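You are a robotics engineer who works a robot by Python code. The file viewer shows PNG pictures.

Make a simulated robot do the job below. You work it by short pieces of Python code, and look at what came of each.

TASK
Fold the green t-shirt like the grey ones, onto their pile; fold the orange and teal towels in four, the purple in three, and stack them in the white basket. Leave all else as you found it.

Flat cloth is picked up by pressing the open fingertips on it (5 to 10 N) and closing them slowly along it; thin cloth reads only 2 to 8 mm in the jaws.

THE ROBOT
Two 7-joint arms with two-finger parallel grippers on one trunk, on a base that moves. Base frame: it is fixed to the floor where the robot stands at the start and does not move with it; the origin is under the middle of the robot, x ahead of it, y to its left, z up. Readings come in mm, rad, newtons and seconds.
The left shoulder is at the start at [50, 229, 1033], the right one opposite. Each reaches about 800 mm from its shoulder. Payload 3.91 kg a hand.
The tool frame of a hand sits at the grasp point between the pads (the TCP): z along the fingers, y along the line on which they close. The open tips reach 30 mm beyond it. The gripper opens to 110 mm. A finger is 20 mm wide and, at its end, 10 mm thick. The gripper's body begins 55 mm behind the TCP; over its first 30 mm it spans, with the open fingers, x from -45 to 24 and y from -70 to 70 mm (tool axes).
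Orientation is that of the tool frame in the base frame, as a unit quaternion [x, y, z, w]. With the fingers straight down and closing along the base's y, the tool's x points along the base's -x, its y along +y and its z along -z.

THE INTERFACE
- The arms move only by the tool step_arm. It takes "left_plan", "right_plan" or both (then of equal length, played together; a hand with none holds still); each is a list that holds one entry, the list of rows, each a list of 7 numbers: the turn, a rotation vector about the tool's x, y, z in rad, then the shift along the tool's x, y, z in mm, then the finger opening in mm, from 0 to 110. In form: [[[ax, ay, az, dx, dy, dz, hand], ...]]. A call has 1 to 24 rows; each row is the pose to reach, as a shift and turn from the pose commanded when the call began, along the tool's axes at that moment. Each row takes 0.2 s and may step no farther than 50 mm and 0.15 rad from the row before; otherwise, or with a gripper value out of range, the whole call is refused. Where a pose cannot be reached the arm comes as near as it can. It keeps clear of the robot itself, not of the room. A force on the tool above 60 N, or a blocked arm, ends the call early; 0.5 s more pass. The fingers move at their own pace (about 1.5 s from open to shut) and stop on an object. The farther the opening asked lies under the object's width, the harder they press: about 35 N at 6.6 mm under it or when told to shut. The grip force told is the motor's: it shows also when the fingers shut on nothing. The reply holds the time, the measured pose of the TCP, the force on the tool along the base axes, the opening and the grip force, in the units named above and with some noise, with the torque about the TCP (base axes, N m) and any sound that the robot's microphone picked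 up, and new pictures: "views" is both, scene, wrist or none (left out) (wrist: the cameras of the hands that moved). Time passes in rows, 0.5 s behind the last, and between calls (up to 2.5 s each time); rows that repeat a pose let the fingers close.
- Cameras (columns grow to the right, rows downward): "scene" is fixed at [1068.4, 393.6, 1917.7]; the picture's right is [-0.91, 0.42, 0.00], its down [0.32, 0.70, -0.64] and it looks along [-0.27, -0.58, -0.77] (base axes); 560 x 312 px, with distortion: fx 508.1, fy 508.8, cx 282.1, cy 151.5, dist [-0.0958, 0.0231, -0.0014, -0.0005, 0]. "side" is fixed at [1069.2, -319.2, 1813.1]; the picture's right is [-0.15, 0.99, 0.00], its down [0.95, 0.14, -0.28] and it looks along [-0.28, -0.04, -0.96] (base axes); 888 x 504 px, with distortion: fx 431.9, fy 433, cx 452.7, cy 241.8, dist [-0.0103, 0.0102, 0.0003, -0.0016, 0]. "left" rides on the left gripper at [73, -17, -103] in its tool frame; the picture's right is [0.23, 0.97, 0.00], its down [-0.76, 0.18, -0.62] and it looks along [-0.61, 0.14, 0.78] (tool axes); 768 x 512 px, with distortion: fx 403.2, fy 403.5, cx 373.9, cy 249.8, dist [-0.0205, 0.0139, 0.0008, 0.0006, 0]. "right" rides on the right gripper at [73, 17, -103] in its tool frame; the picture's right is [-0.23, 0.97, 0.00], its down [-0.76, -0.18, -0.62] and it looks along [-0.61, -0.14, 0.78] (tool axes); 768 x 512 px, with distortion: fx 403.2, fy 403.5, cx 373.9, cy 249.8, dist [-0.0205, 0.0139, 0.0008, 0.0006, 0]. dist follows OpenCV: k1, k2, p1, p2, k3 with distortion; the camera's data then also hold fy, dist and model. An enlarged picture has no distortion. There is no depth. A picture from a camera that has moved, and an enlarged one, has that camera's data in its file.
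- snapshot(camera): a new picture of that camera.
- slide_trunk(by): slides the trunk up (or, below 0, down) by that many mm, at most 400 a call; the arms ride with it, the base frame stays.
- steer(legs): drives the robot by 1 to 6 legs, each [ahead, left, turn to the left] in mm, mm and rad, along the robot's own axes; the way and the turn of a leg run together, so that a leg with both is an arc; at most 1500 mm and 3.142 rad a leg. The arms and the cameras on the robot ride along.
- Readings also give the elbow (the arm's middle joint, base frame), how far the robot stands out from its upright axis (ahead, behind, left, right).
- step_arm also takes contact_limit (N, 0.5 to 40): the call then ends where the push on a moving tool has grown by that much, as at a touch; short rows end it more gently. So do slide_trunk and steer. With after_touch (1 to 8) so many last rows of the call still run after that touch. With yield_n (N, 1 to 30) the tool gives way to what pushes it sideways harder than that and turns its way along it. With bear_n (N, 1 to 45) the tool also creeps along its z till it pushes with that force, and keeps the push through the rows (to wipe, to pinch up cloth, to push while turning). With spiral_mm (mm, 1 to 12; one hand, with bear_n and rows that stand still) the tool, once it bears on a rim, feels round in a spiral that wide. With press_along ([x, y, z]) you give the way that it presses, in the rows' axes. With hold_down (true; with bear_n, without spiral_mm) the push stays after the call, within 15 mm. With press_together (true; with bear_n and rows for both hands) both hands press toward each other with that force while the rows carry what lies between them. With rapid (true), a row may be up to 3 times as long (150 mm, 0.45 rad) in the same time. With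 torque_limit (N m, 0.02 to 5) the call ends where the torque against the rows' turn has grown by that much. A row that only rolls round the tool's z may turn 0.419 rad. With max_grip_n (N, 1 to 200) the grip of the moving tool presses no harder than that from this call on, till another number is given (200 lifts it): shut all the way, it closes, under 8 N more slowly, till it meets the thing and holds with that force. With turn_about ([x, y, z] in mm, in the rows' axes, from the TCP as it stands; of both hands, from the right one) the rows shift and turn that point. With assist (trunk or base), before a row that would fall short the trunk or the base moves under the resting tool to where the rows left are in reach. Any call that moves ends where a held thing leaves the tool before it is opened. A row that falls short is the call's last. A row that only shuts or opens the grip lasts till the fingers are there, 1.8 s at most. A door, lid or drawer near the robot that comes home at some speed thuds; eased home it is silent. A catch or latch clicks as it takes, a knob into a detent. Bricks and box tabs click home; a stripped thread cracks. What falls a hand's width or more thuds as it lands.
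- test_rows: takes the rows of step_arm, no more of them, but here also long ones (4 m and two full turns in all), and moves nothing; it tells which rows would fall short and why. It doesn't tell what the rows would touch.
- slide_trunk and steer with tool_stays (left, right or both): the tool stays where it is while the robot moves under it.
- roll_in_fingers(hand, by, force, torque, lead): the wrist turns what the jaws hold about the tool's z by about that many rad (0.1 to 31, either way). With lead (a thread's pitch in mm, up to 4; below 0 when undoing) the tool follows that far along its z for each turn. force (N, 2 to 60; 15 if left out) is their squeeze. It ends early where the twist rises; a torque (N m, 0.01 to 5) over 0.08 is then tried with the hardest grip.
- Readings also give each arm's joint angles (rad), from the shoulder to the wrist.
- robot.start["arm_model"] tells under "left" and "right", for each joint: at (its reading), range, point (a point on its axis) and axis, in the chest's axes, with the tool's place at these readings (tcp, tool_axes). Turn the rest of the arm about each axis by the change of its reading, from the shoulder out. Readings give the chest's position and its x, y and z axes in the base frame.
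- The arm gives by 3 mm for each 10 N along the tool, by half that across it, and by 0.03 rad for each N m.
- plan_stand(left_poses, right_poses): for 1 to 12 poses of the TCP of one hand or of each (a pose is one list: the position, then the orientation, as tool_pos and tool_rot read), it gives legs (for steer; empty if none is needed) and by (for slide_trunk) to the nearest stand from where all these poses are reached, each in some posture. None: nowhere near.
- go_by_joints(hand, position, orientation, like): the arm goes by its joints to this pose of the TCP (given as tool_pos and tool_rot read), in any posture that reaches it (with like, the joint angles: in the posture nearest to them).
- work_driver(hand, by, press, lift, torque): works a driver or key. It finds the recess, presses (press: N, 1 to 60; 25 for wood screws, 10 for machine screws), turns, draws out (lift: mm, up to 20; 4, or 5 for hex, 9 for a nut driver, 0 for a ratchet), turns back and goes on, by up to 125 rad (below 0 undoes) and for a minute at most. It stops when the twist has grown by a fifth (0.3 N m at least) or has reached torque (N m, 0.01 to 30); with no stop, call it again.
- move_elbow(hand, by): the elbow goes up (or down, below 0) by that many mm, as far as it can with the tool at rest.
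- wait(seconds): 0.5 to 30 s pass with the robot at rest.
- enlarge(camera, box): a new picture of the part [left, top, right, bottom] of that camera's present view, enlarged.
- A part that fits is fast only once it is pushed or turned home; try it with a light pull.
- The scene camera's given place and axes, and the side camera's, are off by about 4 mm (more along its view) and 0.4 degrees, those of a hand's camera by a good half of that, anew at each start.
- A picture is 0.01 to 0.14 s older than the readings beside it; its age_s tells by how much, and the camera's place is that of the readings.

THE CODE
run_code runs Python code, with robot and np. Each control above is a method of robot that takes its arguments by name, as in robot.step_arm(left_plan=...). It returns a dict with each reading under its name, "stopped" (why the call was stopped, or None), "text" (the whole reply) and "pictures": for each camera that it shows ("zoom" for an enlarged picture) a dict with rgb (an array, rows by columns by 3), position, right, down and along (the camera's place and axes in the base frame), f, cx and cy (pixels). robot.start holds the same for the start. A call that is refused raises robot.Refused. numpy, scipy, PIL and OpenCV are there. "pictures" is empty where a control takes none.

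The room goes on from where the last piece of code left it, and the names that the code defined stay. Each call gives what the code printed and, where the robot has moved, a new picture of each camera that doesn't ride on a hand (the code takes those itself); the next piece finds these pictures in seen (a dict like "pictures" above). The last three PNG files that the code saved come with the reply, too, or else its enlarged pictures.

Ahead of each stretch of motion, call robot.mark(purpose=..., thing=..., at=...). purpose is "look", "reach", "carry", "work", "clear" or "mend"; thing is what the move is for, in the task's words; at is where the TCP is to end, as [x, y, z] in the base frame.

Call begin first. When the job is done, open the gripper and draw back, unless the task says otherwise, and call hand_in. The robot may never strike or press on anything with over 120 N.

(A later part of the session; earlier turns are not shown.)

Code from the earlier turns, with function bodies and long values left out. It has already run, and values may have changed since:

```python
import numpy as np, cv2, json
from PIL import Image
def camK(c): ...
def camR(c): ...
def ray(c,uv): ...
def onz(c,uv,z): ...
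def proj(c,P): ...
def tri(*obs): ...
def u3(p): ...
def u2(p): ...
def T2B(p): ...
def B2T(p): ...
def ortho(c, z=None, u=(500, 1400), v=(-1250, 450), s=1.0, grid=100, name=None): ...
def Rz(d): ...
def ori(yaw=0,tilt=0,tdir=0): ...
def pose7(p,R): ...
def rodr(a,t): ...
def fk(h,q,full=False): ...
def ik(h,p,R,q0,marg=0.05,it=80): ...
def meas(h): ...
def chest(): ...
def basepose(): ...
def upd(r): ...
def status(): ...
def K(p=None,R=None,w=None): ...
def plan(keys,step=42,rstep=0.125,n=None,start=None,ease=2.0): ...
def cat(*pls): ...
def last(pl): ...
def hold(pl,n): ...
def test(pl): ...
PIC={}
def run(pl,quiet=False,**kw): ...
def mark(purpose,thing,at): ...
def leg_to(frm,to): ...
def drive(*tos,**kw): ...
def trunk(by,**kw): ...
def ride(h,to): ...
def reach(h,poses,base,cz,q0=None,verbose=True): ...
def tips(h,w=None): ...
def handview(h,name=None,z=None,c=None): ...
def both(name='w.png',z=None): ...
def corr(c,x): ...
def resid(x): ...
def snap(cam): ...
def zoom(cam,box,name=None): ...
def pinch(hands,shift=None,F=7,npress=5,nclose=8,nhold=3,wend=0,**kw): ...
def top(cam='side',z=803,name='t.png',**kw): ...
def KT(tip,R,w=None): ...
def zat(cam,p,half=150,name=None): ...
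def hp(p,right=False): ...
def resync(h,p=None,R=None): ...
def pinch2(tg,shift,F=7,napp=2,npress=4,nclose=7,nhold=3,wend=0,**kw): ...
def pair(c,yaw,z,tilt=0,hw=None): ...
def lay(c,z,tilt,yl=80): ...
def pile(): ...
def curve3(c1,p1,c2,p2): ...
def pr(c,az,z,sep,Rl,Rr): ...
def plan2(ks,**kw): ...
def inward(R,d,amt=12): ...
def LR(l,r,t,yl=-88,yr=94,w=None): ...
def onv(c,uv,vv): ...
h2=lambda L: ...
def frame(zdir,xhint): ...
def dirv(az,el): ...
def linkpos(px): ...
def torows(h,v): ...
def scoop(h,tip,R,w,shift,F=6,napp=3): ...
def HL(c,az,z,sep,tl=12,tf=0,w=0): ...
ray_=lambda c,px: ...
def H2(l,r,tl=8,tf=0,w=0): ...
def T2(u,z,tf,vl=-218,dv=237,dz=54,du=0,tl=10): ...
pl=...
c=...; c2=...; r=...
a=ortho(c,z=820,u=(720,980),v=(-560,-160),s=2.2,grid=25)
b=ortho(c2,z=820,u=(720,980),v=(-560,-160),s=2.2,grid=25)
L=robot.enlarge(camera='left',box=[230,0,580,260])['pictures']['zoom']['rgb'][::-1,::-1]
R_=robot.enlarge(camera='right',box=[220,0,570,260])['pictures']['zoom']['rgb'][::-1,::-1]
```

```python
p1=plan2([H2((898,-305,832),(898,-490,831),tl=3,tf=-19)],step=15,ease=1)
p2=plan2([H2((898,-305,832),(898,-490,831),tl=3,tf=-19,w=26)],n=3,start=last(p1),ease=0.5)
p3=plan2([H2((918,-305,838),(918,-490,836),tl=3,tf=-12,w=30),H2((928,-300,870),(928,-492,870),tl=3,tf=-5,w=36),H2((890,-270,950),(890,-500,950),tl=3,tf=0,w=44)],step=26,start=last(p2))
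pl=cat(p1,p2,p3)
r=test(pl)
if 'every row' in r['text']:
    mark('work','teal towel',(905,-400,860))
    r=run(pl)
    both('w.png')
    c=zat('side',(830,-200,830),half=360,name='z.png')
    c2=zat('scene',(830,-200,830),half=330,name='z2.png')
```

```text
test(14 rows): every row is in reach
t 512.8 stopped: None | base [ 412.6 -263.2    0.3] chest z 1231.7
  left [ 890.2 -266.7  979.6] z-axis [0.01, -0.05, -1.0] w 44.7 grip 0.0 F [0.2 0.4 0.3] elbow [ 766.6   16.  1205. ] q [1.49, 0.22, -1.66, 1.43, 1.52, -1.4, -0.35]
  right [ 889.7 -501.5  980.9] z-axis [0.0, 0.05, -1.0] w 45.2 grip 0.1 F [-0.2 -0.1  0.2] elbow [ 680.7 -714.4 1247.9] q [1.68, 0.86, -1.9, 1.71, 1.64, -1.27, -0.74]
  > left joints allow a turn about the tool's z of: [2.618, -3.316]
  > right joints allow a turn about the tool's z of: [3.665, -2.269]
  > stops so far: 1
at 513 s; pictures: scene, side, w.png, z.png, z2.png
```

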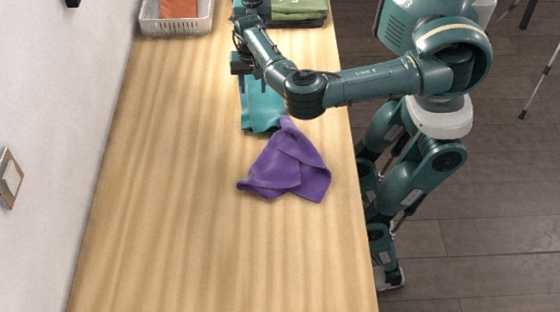

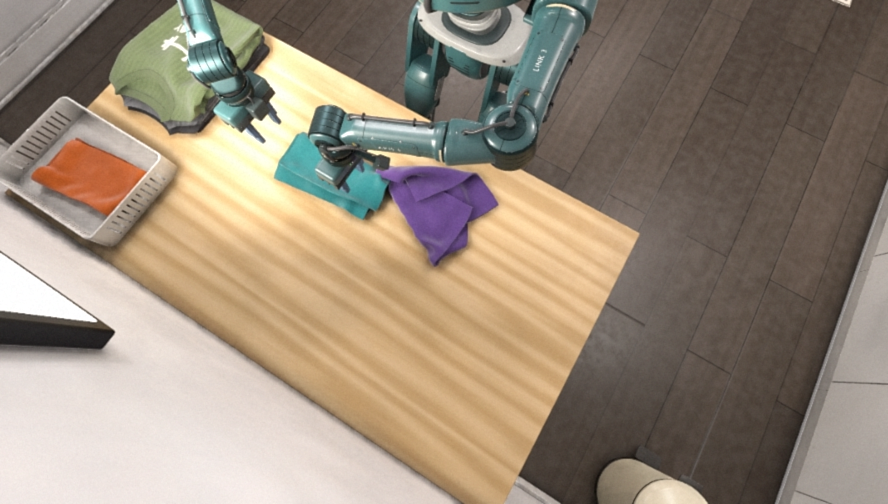

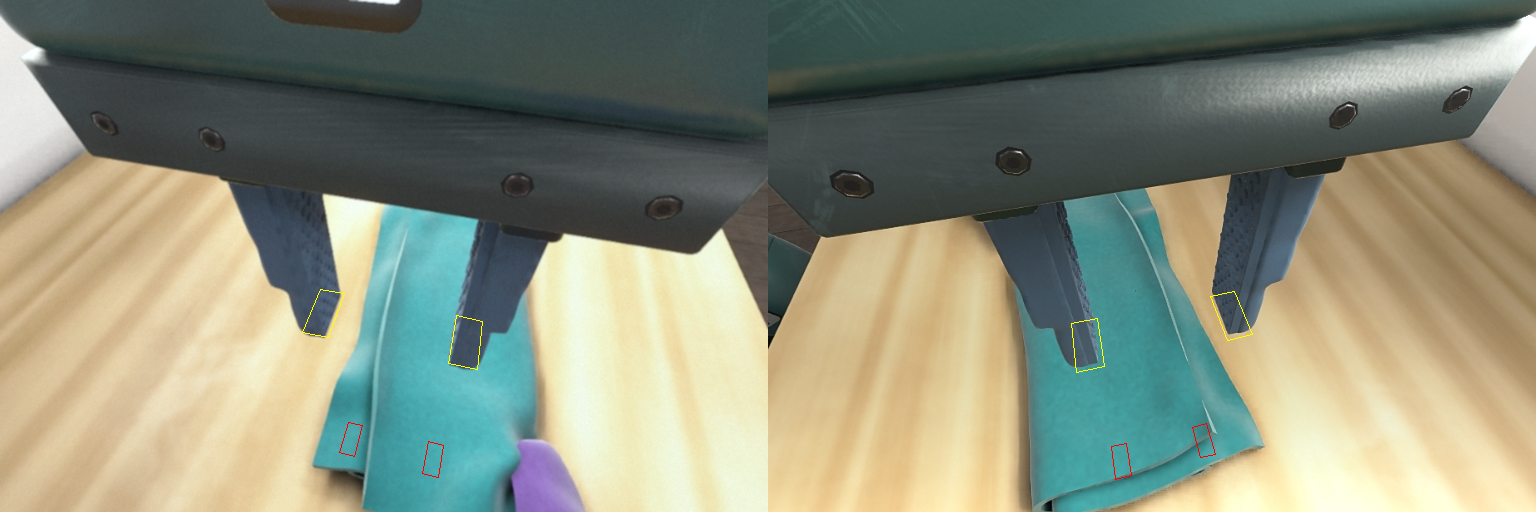

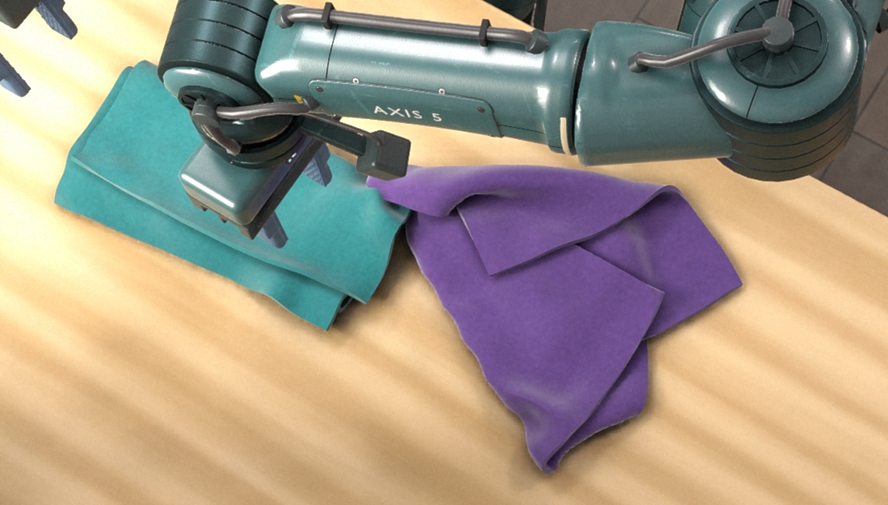

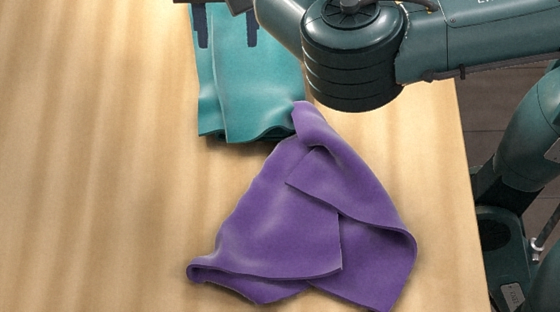

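```python
a=ortho(c,z=815,u=(640,1000),v=(-560,90),s=2.0,grid=50,name='t.png')
cp=zat('side',(820,-100,810),half=220,name='z.png')
cq=zat('scene',(820,-100,810),half=220,name='z2.png')
```

```text
at 513 s; pictures: t.png, z.png, z2.png
```

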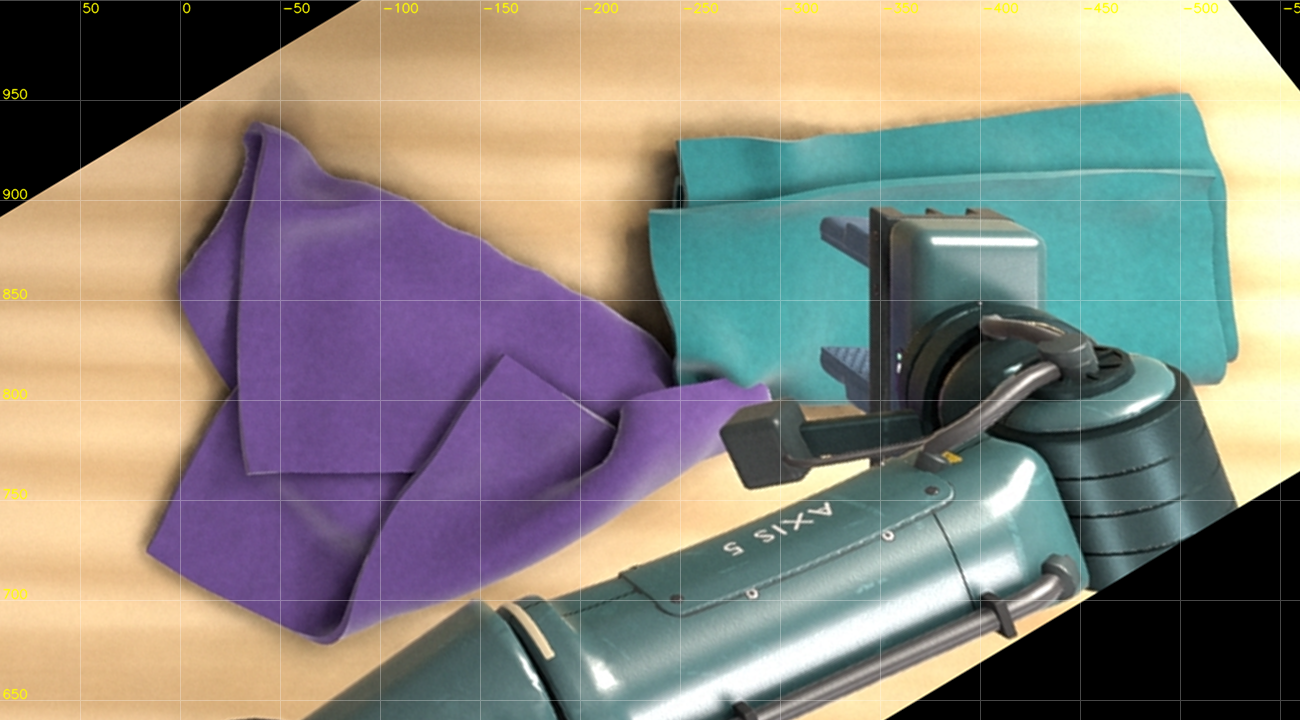

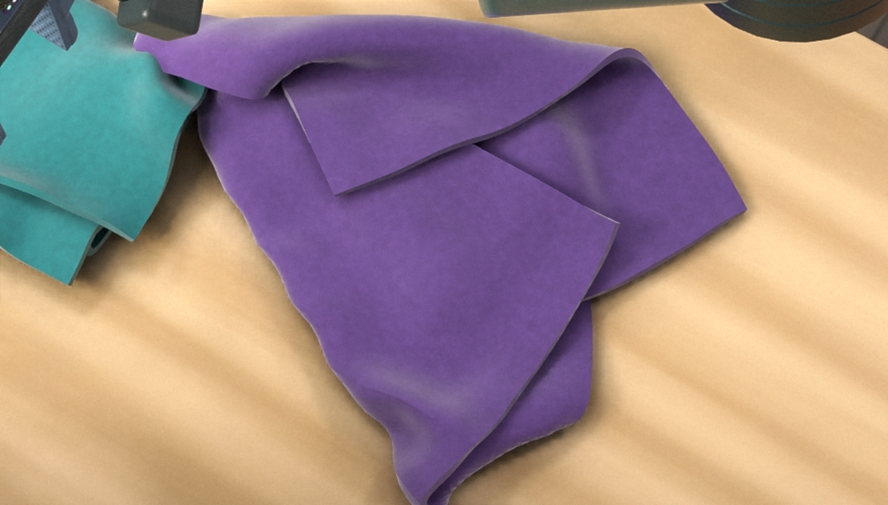

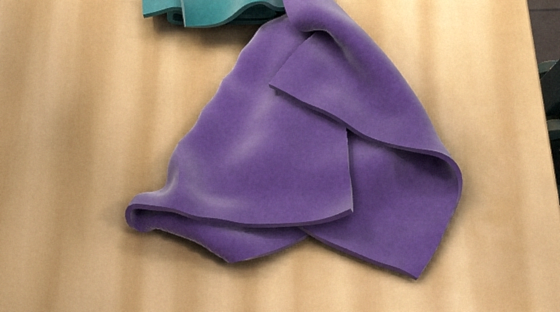

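```python
cp=zat('side',(870,-25,810),half=125,name='z.png')
cq=zat('scene',(860,-25,810),half=150)
Image.fromarray(cq['rgb']).resize((1120,624),Image.LANCZOS).save('z2.png')
ct=zat('side',(900,-470,815),half=150,name='t.png')
```

```text
at 513 s; pictures: z.png, z2.png, t.png
```

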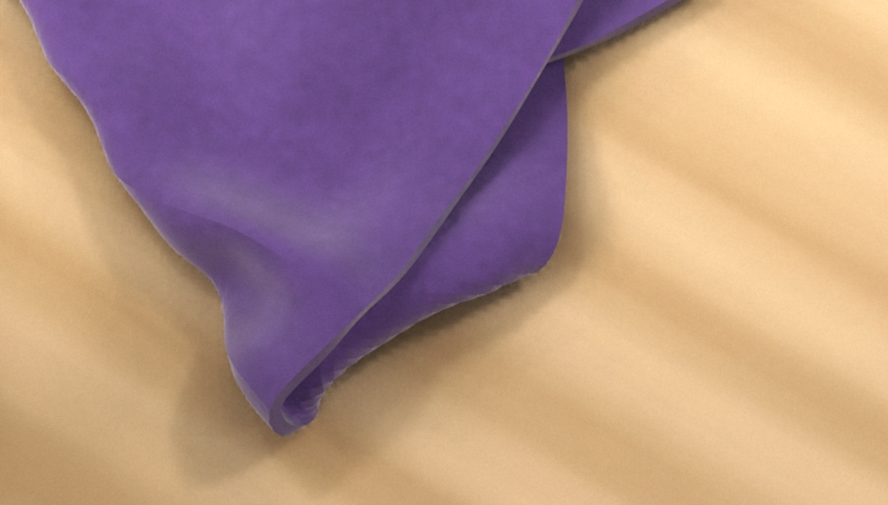

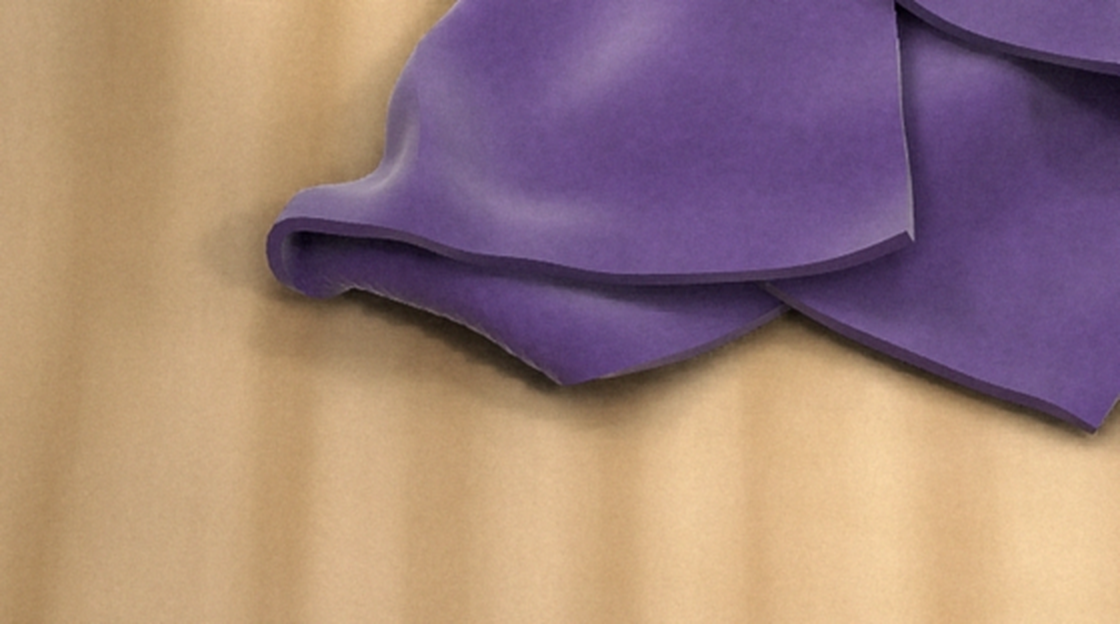

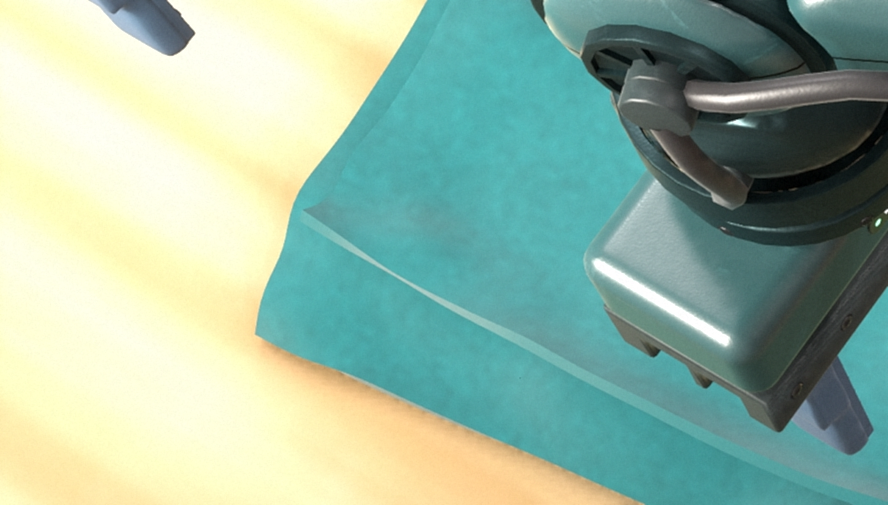

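```python
for a,b in (((548,265),(565,383)),((565,65),(790,308)),((285,432),(285,250))):
    P,e=tri((cp,a),(cq,(b[0]/2,b[1]/2))); print(B2T(P),e)
_,r_=H2((0,0,0),(946,-472,828),tl=3,tf=-7,w=36)
lk=KT((850,-130,960),frame((0.05,-0.2,-1),(0.4,1,0)),30)
pl=plan({'left':[K((870,-200,990)),lk],'right':[KT((935,-480,885),r_[1],38),r_]},step=32)
r=test(pl)
if 'every row' in r['text']:
    mark('mend','teal towel hem',(948,-472,836))
    run(pl)
    handview('right','w.png')
    c=zat('side',(860,-400,820),half=260); ortho(c,z=815,u=(740,1000),v=(-570,-180),s=2.4,grid=25,name='t.png')
```

```text
[859.2   2.1 813.5] [0.3, 0.3]
[800.5 -26.3 802.9] [1.9, 1.9]
[936.2 -36.1 821.5] [3.0, 3.0]
test(8 rows): every row is in reach
t 514.9 stopped: None | base [ 413.  -263.2    0.3] chest z 1229.1
  left [ 847.9 -122.2  989. ] z-axis [0.05, -0.19, -0.98] w 30.8 grip 0.1 F [0.1 0.3 0.1] elbow [ 691.3  173.9 1212.1] q [1.5, 0.79, -1.66, 1.92, 1.52, -1.26, -0.84]
  right [ 949.2 -474.   857.8] z-axis [-0.12, 0.05, -0.99] w 36.7 grip 0.1 F [-0.5 -0.1  0.3] elbow [ 740.3 -623.5 1176.1] q [1.4, 0.5, -1.92, 1.11, 1.75, -1.19, -0.99]
  > left joints allow a turn about the tool's z of: [2.094, -3.84]
  > right joints allow a turn about the tool's z of: [4.189, -1.92]
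  > stops so far: 1
at 515 s; pictures: scene, side, w.png, t.png
```

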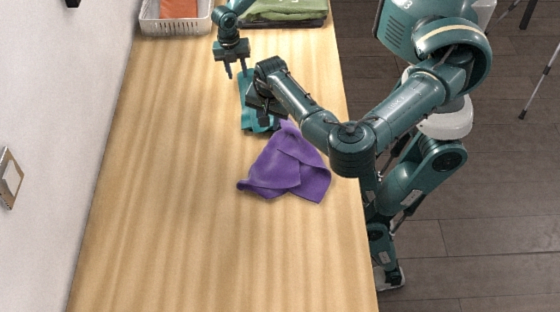

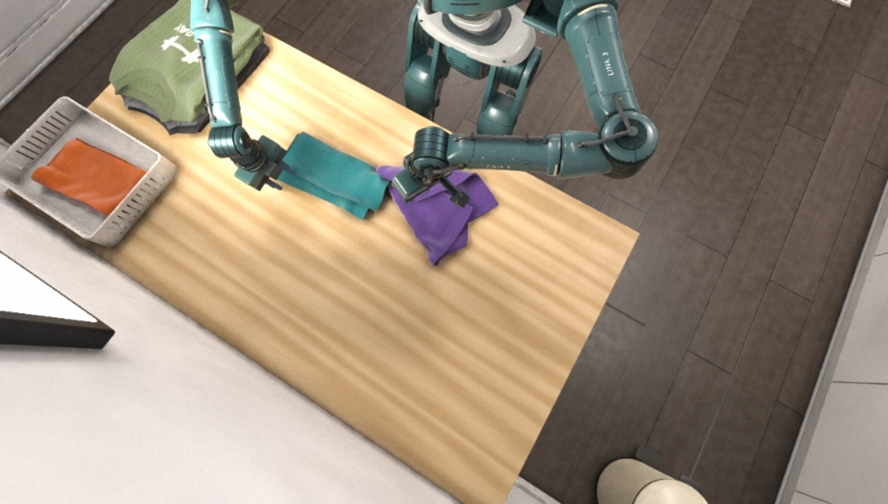

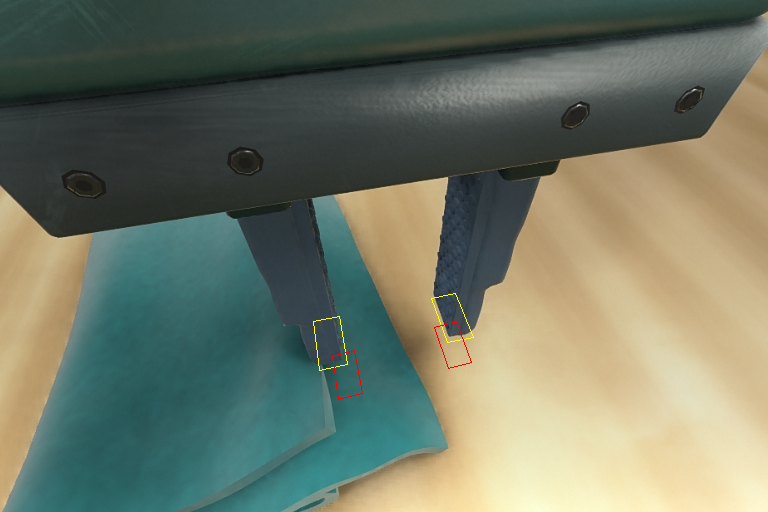

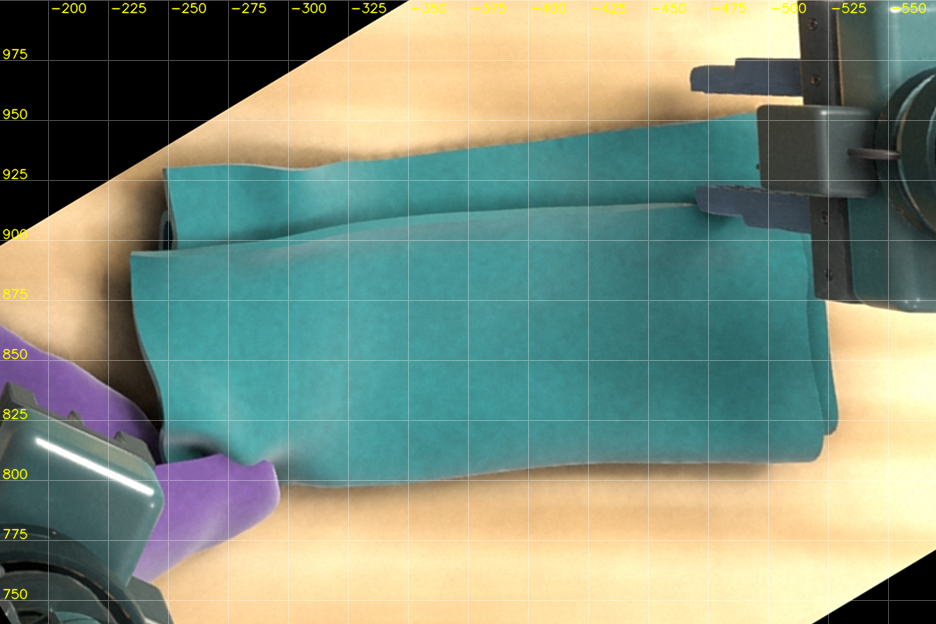

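```python
pl={'right':scoop('right',(949,-472,808),r_[1],36,(-10,0,0),napp=2)}
mark('mend','teal towel hem',(942,-472,836))
r=run(pl,bear_n=5,max_grip_n=200)
handview('right','w.png')
```

```text
t 517.6 stopped: None | base [ 412.6 -262.8    0.3] chest z 1229.1
  left [ 847.7 -122.2  989.2] z-axis [0.05, -0.19, -0.98] w 30.8 grip 0.0 F [-0.1 -0.   0. ] elbow [ 691.3  173.9 1212.1] q [1.5, 0.79, -1.66, 1.92, 1.52, -1.26, -0.84]
  right [ 942.6 -473.4  834.3] z-axis [-0.12, 0.05, -0.99] w 3.2 grip 10.5 F [0.6 0.6 4.6] elbow [ 738.6 -621.8 1162. ] q [1.36, 0.5, -1.92, 1.09, 1.73, -1.15, -0.99]
  > right joints allow a turn about the tool's z of: [4.014, -1.92]
  > stops so far: 1
at 518 s; pictures: scene, side, w.png
```

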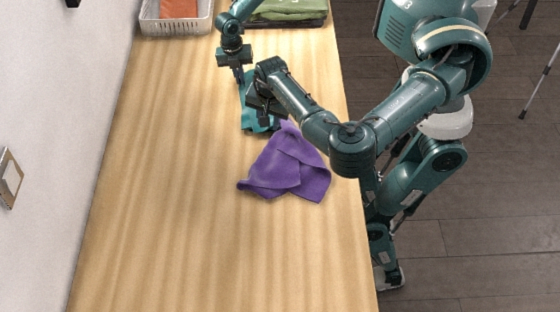

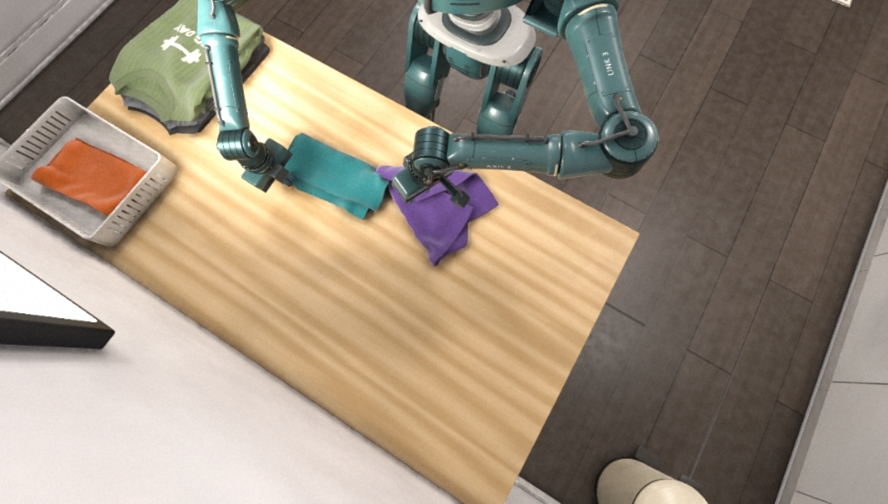

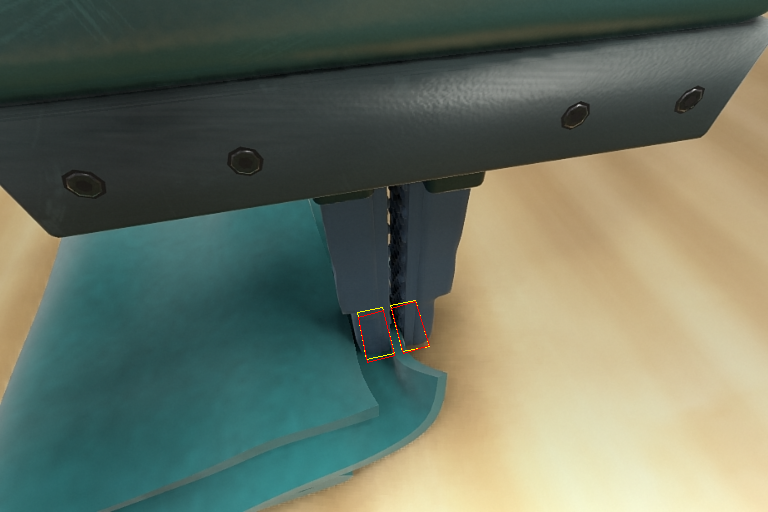

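```python
RR=lambda p,tf,w=0:H2((0,0,0),p,tl=3,tf=tf,w=w)[1]
pl=plan({'right':[RR((935,-472,826),-8),RR((915,-473,858),-12),RR((878,-475,872),-14),RR((886,-475,852),-20),RR((901,-475,832),-22)]},step=18)
r=test(pl)
if 'every row' in r['text']:
    mark('mend','teal towel hem',(912,-475,860))
    run(pl,max_grip_n=200)
    handview('right','w.png')
    c=zat('side',(860,-400,820),half=260); ortho(c,z=815,u=(740,1000),v=(-570,-180),s=2.4,grid=25,name='t.png')
```

```text
test(11 rows): every row is in reach
t 520.2 stopped: None | base [ 412.4 -263.1    0.3] chest z 1226.4
  left [ 847.7 -122.4  989.3] z-axis [0.05, -0.19, -0.98] w 30.8 grip 0.0 F [0.1 0.  0.1] elbow [ 691.   173.9 1210.9] q [1.51, 0.79, -1.66, 1.92, 1.52, -1.26, -0.84]
  right [ 911.3 -476.8  857.2] z-axis [-0.37, 0.05, -0.93] w 3.1 grip 9.6 F [-0.5  0.1  0.8] elbow [ 742.  -614.1 1163. ] q [1.37, 0.47, -1.9, 1.01, 1.88, -1.42, -1.07]
  > right joints allow a turn about the tool's z of: [4.189, -1.92]
  > stops so far: 1
at 520 s; pictures: scene, side, w.png, t.png
```

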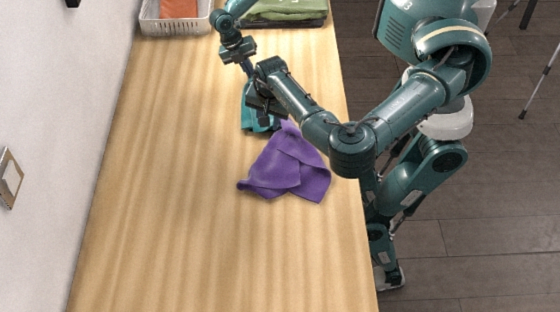

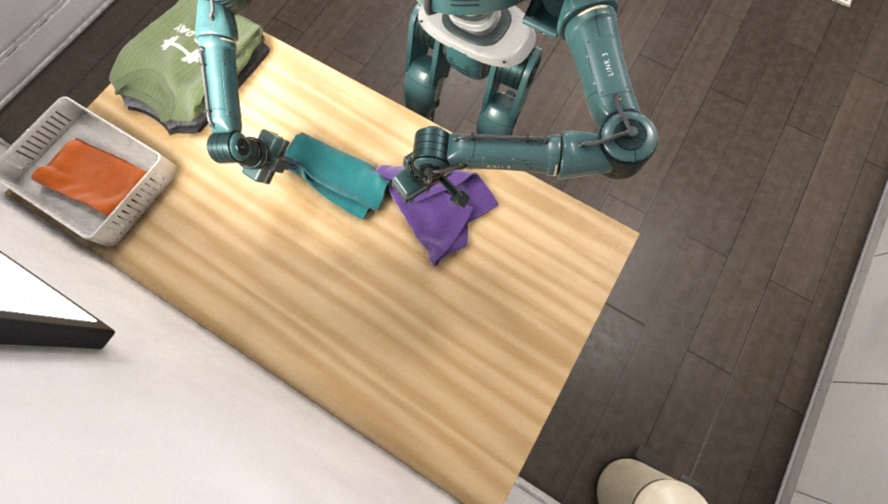

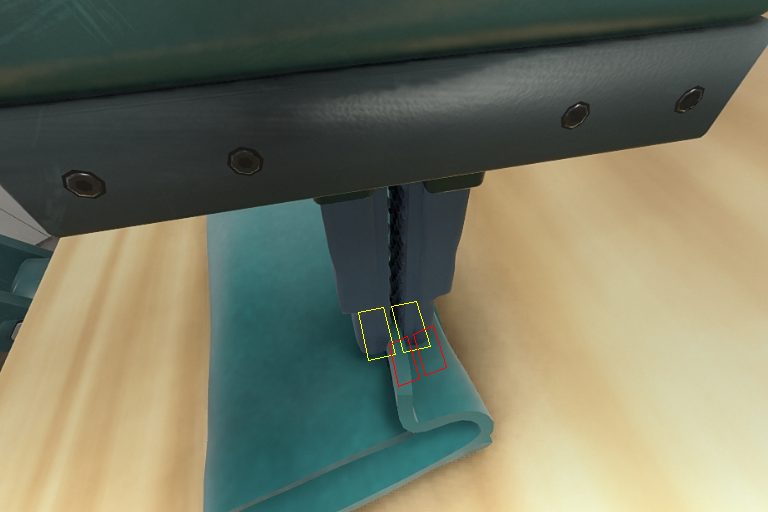

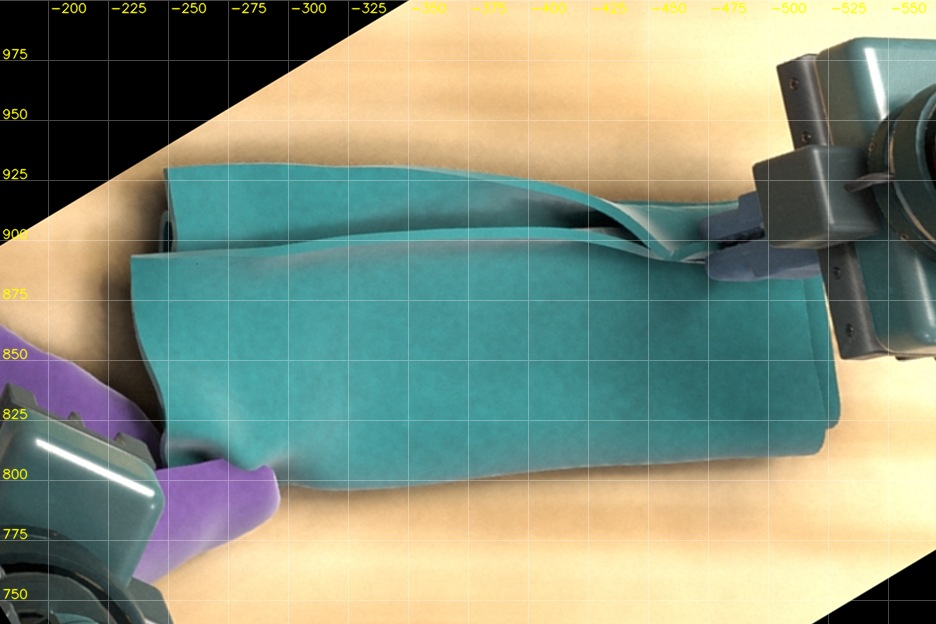

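```python
mark('mend','teal towel hem',(912,-475,858))
drive((435,-385,0),tool_stays='right')
LL=lambda p,tf,w=0,tl=3:H2(p,(0,0,0),tl=tl,tf=tf,w=w)[0]
pl=plan({'left':[LL((925,-268,895),-15,28),LL((945,-275,838),-22,28)],'right':[RR((925,-475,845),-20),RR((950,-475,835),-18)]},step=26)
r=test(pl)
if 'every row' in r['text']:
    mark('mend','teal towel hem',(955,-275,866))
    run(pl,max_grip_n=200)
    both('w.png')
    c=zat('side',(900,-330,820),half=200,name='z.png'); c2=zat('scene',(900,-280,820),half=130); Image.fromarray(c2['rgb']).resize((1120,624),Image.LANCZOS).save('z2.png')
```

```text
t 523.5 stopped: None | base [ 435.3 -384.3   -0.1] chest z 1229.0
  left [ 871.5 -247.4  989.7] z-axis [0.05, -0.19, -0.98] w 30.8 grip 0.0 F [ 0.2 -0.   0.2] elbow [ 717.6   50.7 1211.9] q [1.51, 0.79, -1.66, 1.92, 1.52, -1.26, -0.84]
  right [ 911.1 -477.4  857.1] z-axis [-0.37, 0.05, -0.93] w 3.1 grip 9.8 F [-0.4  0.   0.7] elbow [ 780.9 -673.7 1158.1] q [1.36, 0.26, -1.89, 1.04, 1.89, -1.38, -0.83]
  > stops so far: 1
test(9 rows): every row is in reach
t 525.9 stopped: None | base [ 435.2 -384.3   -0.1] chest z 1229.0
  left [ 956.3 -271.6  865.6] z-axis [-0.37, -0.05, -0.93] w 27.9 grip 0.0 F [-0.1  0.3  0.7] elbow [ 780.7 -119.2 1138.1] q [1.28, 0.18, -1.69, 0.75, 1.75, -1.54, -1.0]
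  right [ 958.6 -476.6  863.1] z-axis [-0.31, 0.05, -0.95] w 3.1 grip 9.9 F [-0.8  0.   0.4] elbow [ 785.1 -642.5 1154. ] q [1.35, 0.15, -1.85, 0.8, 1.86, -1.41, -0.96]
  > left joints allow a turn about the tool's z of: [1.92, -4.014]
  > right joints allow a turn about the tool's z of: [4.014, -1.92]
  > stops so far: 1
at 526 s; pictures: scene, side, w.png, z.png, z2.png
```

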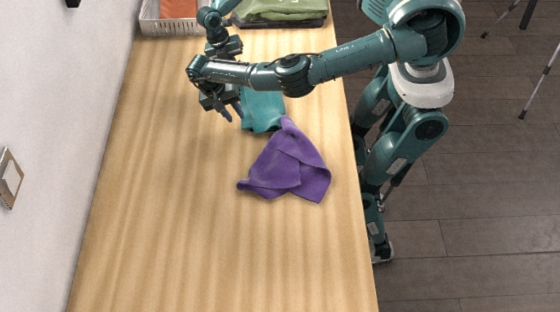

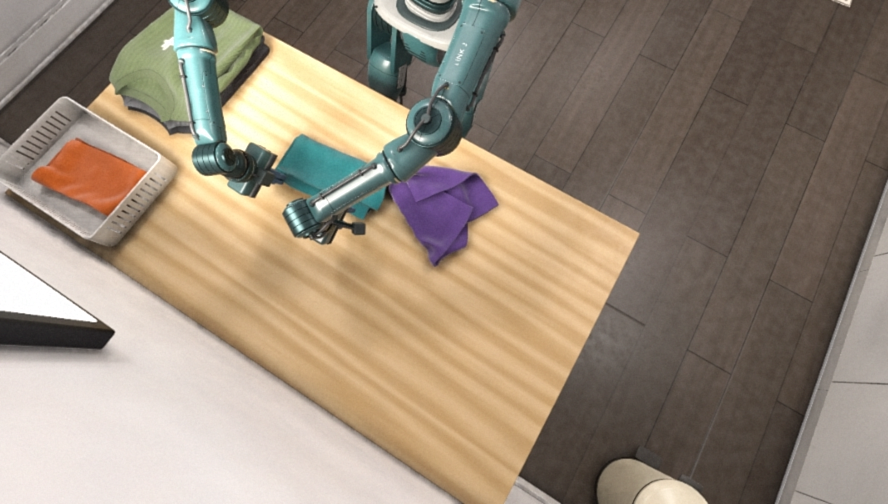

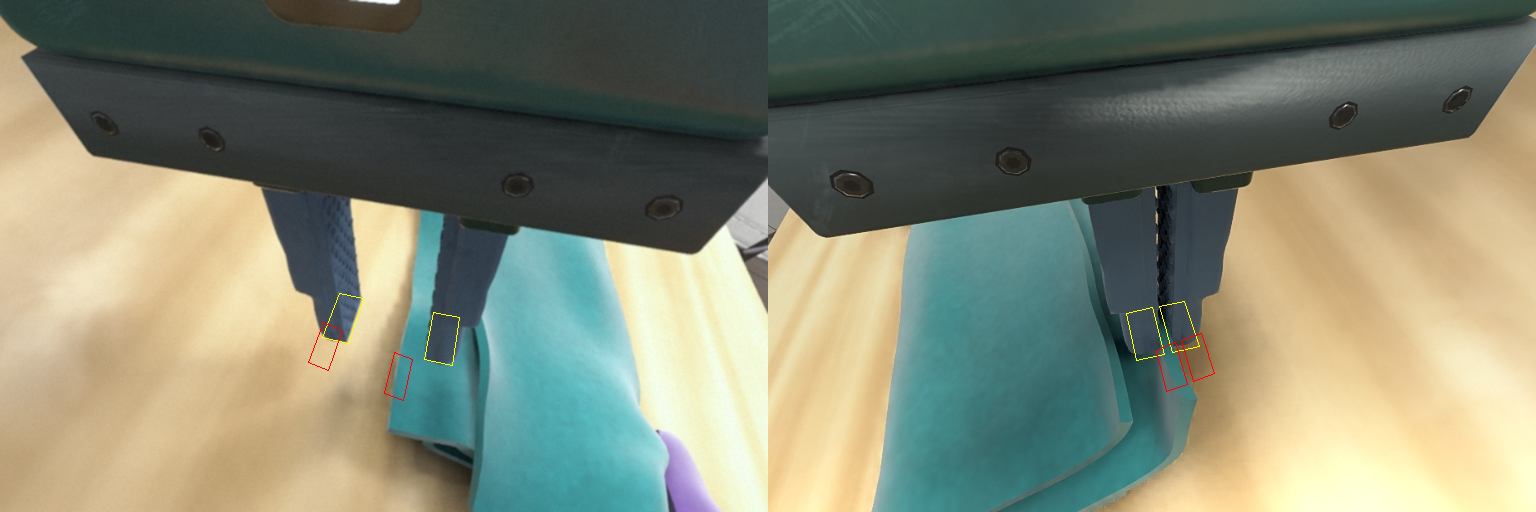

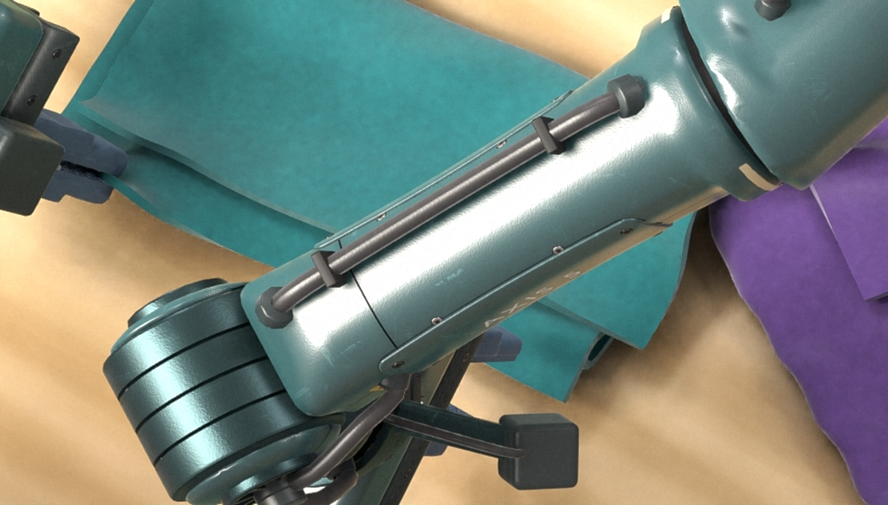

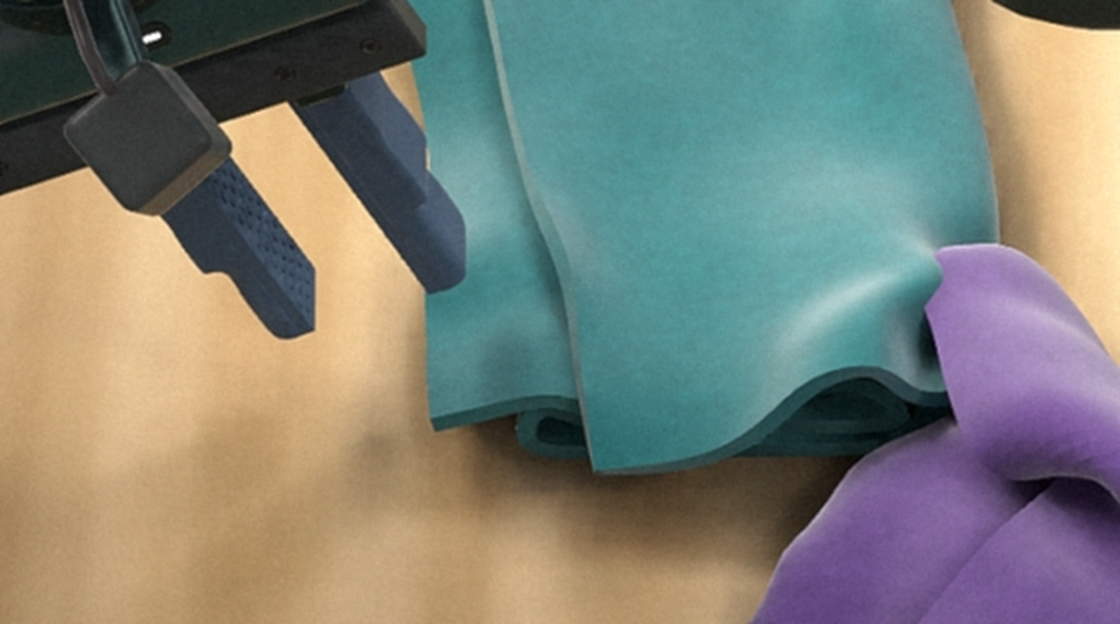

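```python
print(B2T(tri((PIC['left'],hp((388,431))),(c2,(435/2,425/2)),(c,(566,400)))[0]), tri((PIC['left'],hp((388,431))),(c2,(435/2,425/2)),(c,(566,400)))[1])
print('outer corner',B2T(tri((c2,(594/2,469/2)),(c,(641,348)))[0]))
curve3(PIC['left'],[hp((395,380)),hp((405,330)),hp((412,290))],c2,[(431/2,420/2),(427/2,300/2),(425/2,150/2),(412/2,70/2)])
print(B2T(tri((c2,(517/2,430/2)),(c,(592,362)))[0]))
print(tips('left').mean(1))
```

```text
[ 929.1 -245.5  818. ] [2.3, 1.3, 1.0]
outer corner [ 891.6 -232.8  816.5]
(372, 131) [ 930.4 -267.7  809.1] [0.0, 0.0]
(362, 181) [ 931.6 -292.8  808.7] [0.0, 0.0]
(355, 221) [ 932.5 -318.1  805.9] [0.0, 0.0]
[ 908.7 -247.1  815.8]
[[ 927.6 -273.3  844.8]
 [ 962.8 -273.   830.7]]
at 526 s; pictures: none, as the robot has not moved
```

```python
Rl=LL((0,0,0),-14)[1]
pl={'left':scoop('left',(934,-272,809),Rl,28,(-9,0,0),napp=3)}
mark('mend','teal towel hem',(931,-272,836))
r=run(pl,bear_n=5,max_grip_n=200)
both('w.png')
```

```text
t 528.8 stopped: None | base [ 435.  -384.3   -0.1] chest z 1229.1
  left [ 931.5 -270.2  833.4] z-axis [-0.23, -0.05, -0.97] w 0.0 grip 24.5 F [0.8 0.2 4.5] elbow [ 768.1  -73.1 1129.1] q [1.24, 0.33, -1.72, 1.08, 1.61, -1.34, -0.82]
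  right [ 958.6 -476.9  863.5] z-axis [-0.31, 0.05, -0.95] w 3.1 grip 9.3 F [-0.7  0.   0.1] elbow [ 785.2 -642.6 1155. ] q [1.35, 0.15, -1.85, 0.8, 1.86, -1.41, -0.96]
  > left joints allow a turn about the tool's z of: [2.094, -3.84]
  > stops so far: 1
at 529 s; pictures: scene, side, w.png
```

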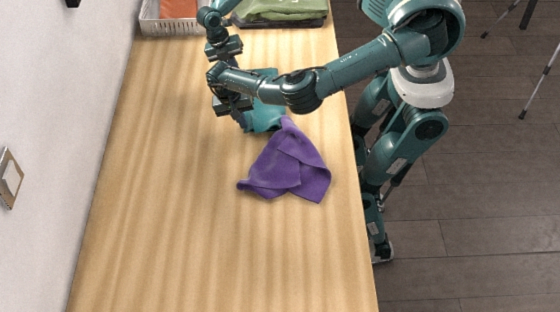

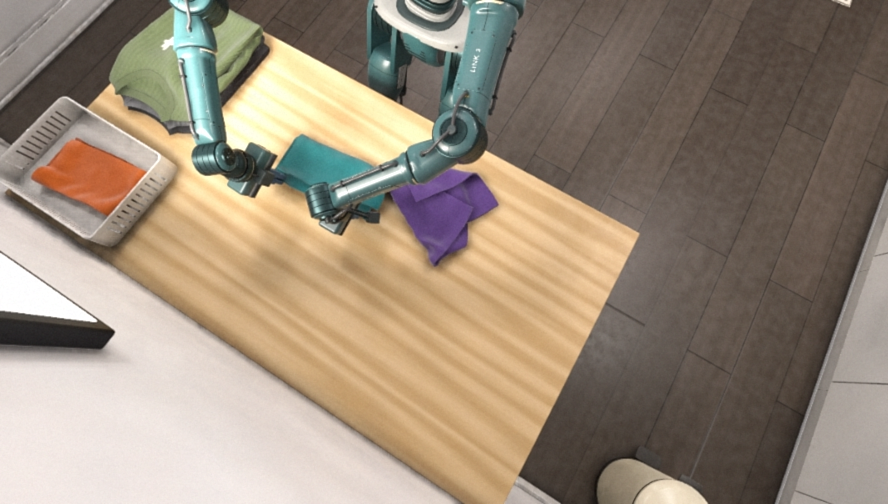

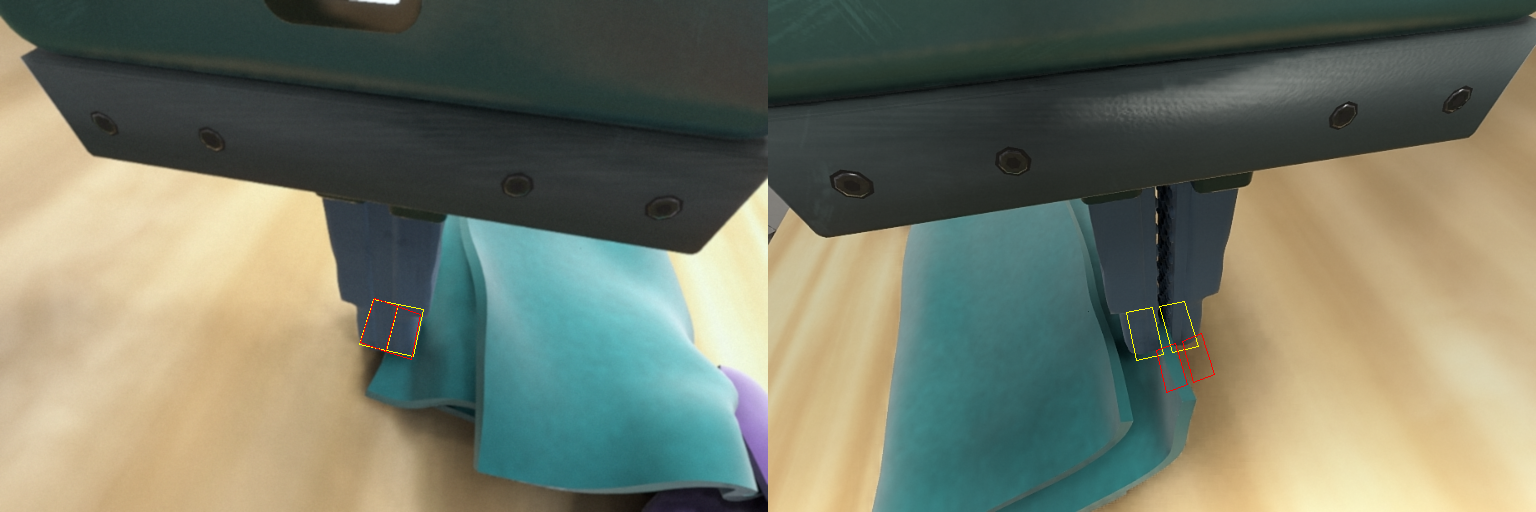

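```python
pl=plan({'left':[LL((930,-272,826),-20,4),LL((938,-270,832),-30,32)]},step=14)
r=test(pl)
mark('mend','teal towel hem',(950,-270,858))
run(pl)
handview('left','w.png')
c=zat('side',(900,-300,820),half=160,name='z.png'); c2=zat('scene',(900,-280,820),half=130); Image.fromarray(c2['rgb']).resize((1120,624),Image.LANCZOS).save('z2.png')
```

```text
test(6 rows): every row is in reach
t 530.5 stopped: None | base [ 435.2 -384.    -0.1] chest z 1229.0
  left [ 951.8 -268.1  856.2] z-axis [-0.5, -0.06, -0.86] w 32.0 grip 0.1 F [0.1 0.3 0.7] elbow [ 777.4 -175.6 1122.9] q [1.23, 0.0, -1.66, 0.34, 1.77, -1.7, -1.22]
  right [ 958.8 -476.6  863.5] z-axis [-0.31, 0.05, -0.95] w 3.1 grip 9.4 F [-0.5 -0.   0.2] elbow [ 785.2 -642.6 1155. ] q [1.35, 0.15, -1.85, 0.8, 1.86, -1.41, -0.96]
  > left joints allow a turn about the tool's z of: [1.745, -4.363]
  > stops so far: 1
at 530 s; pictures: scene, side, w.png, z.png, z2.png
```

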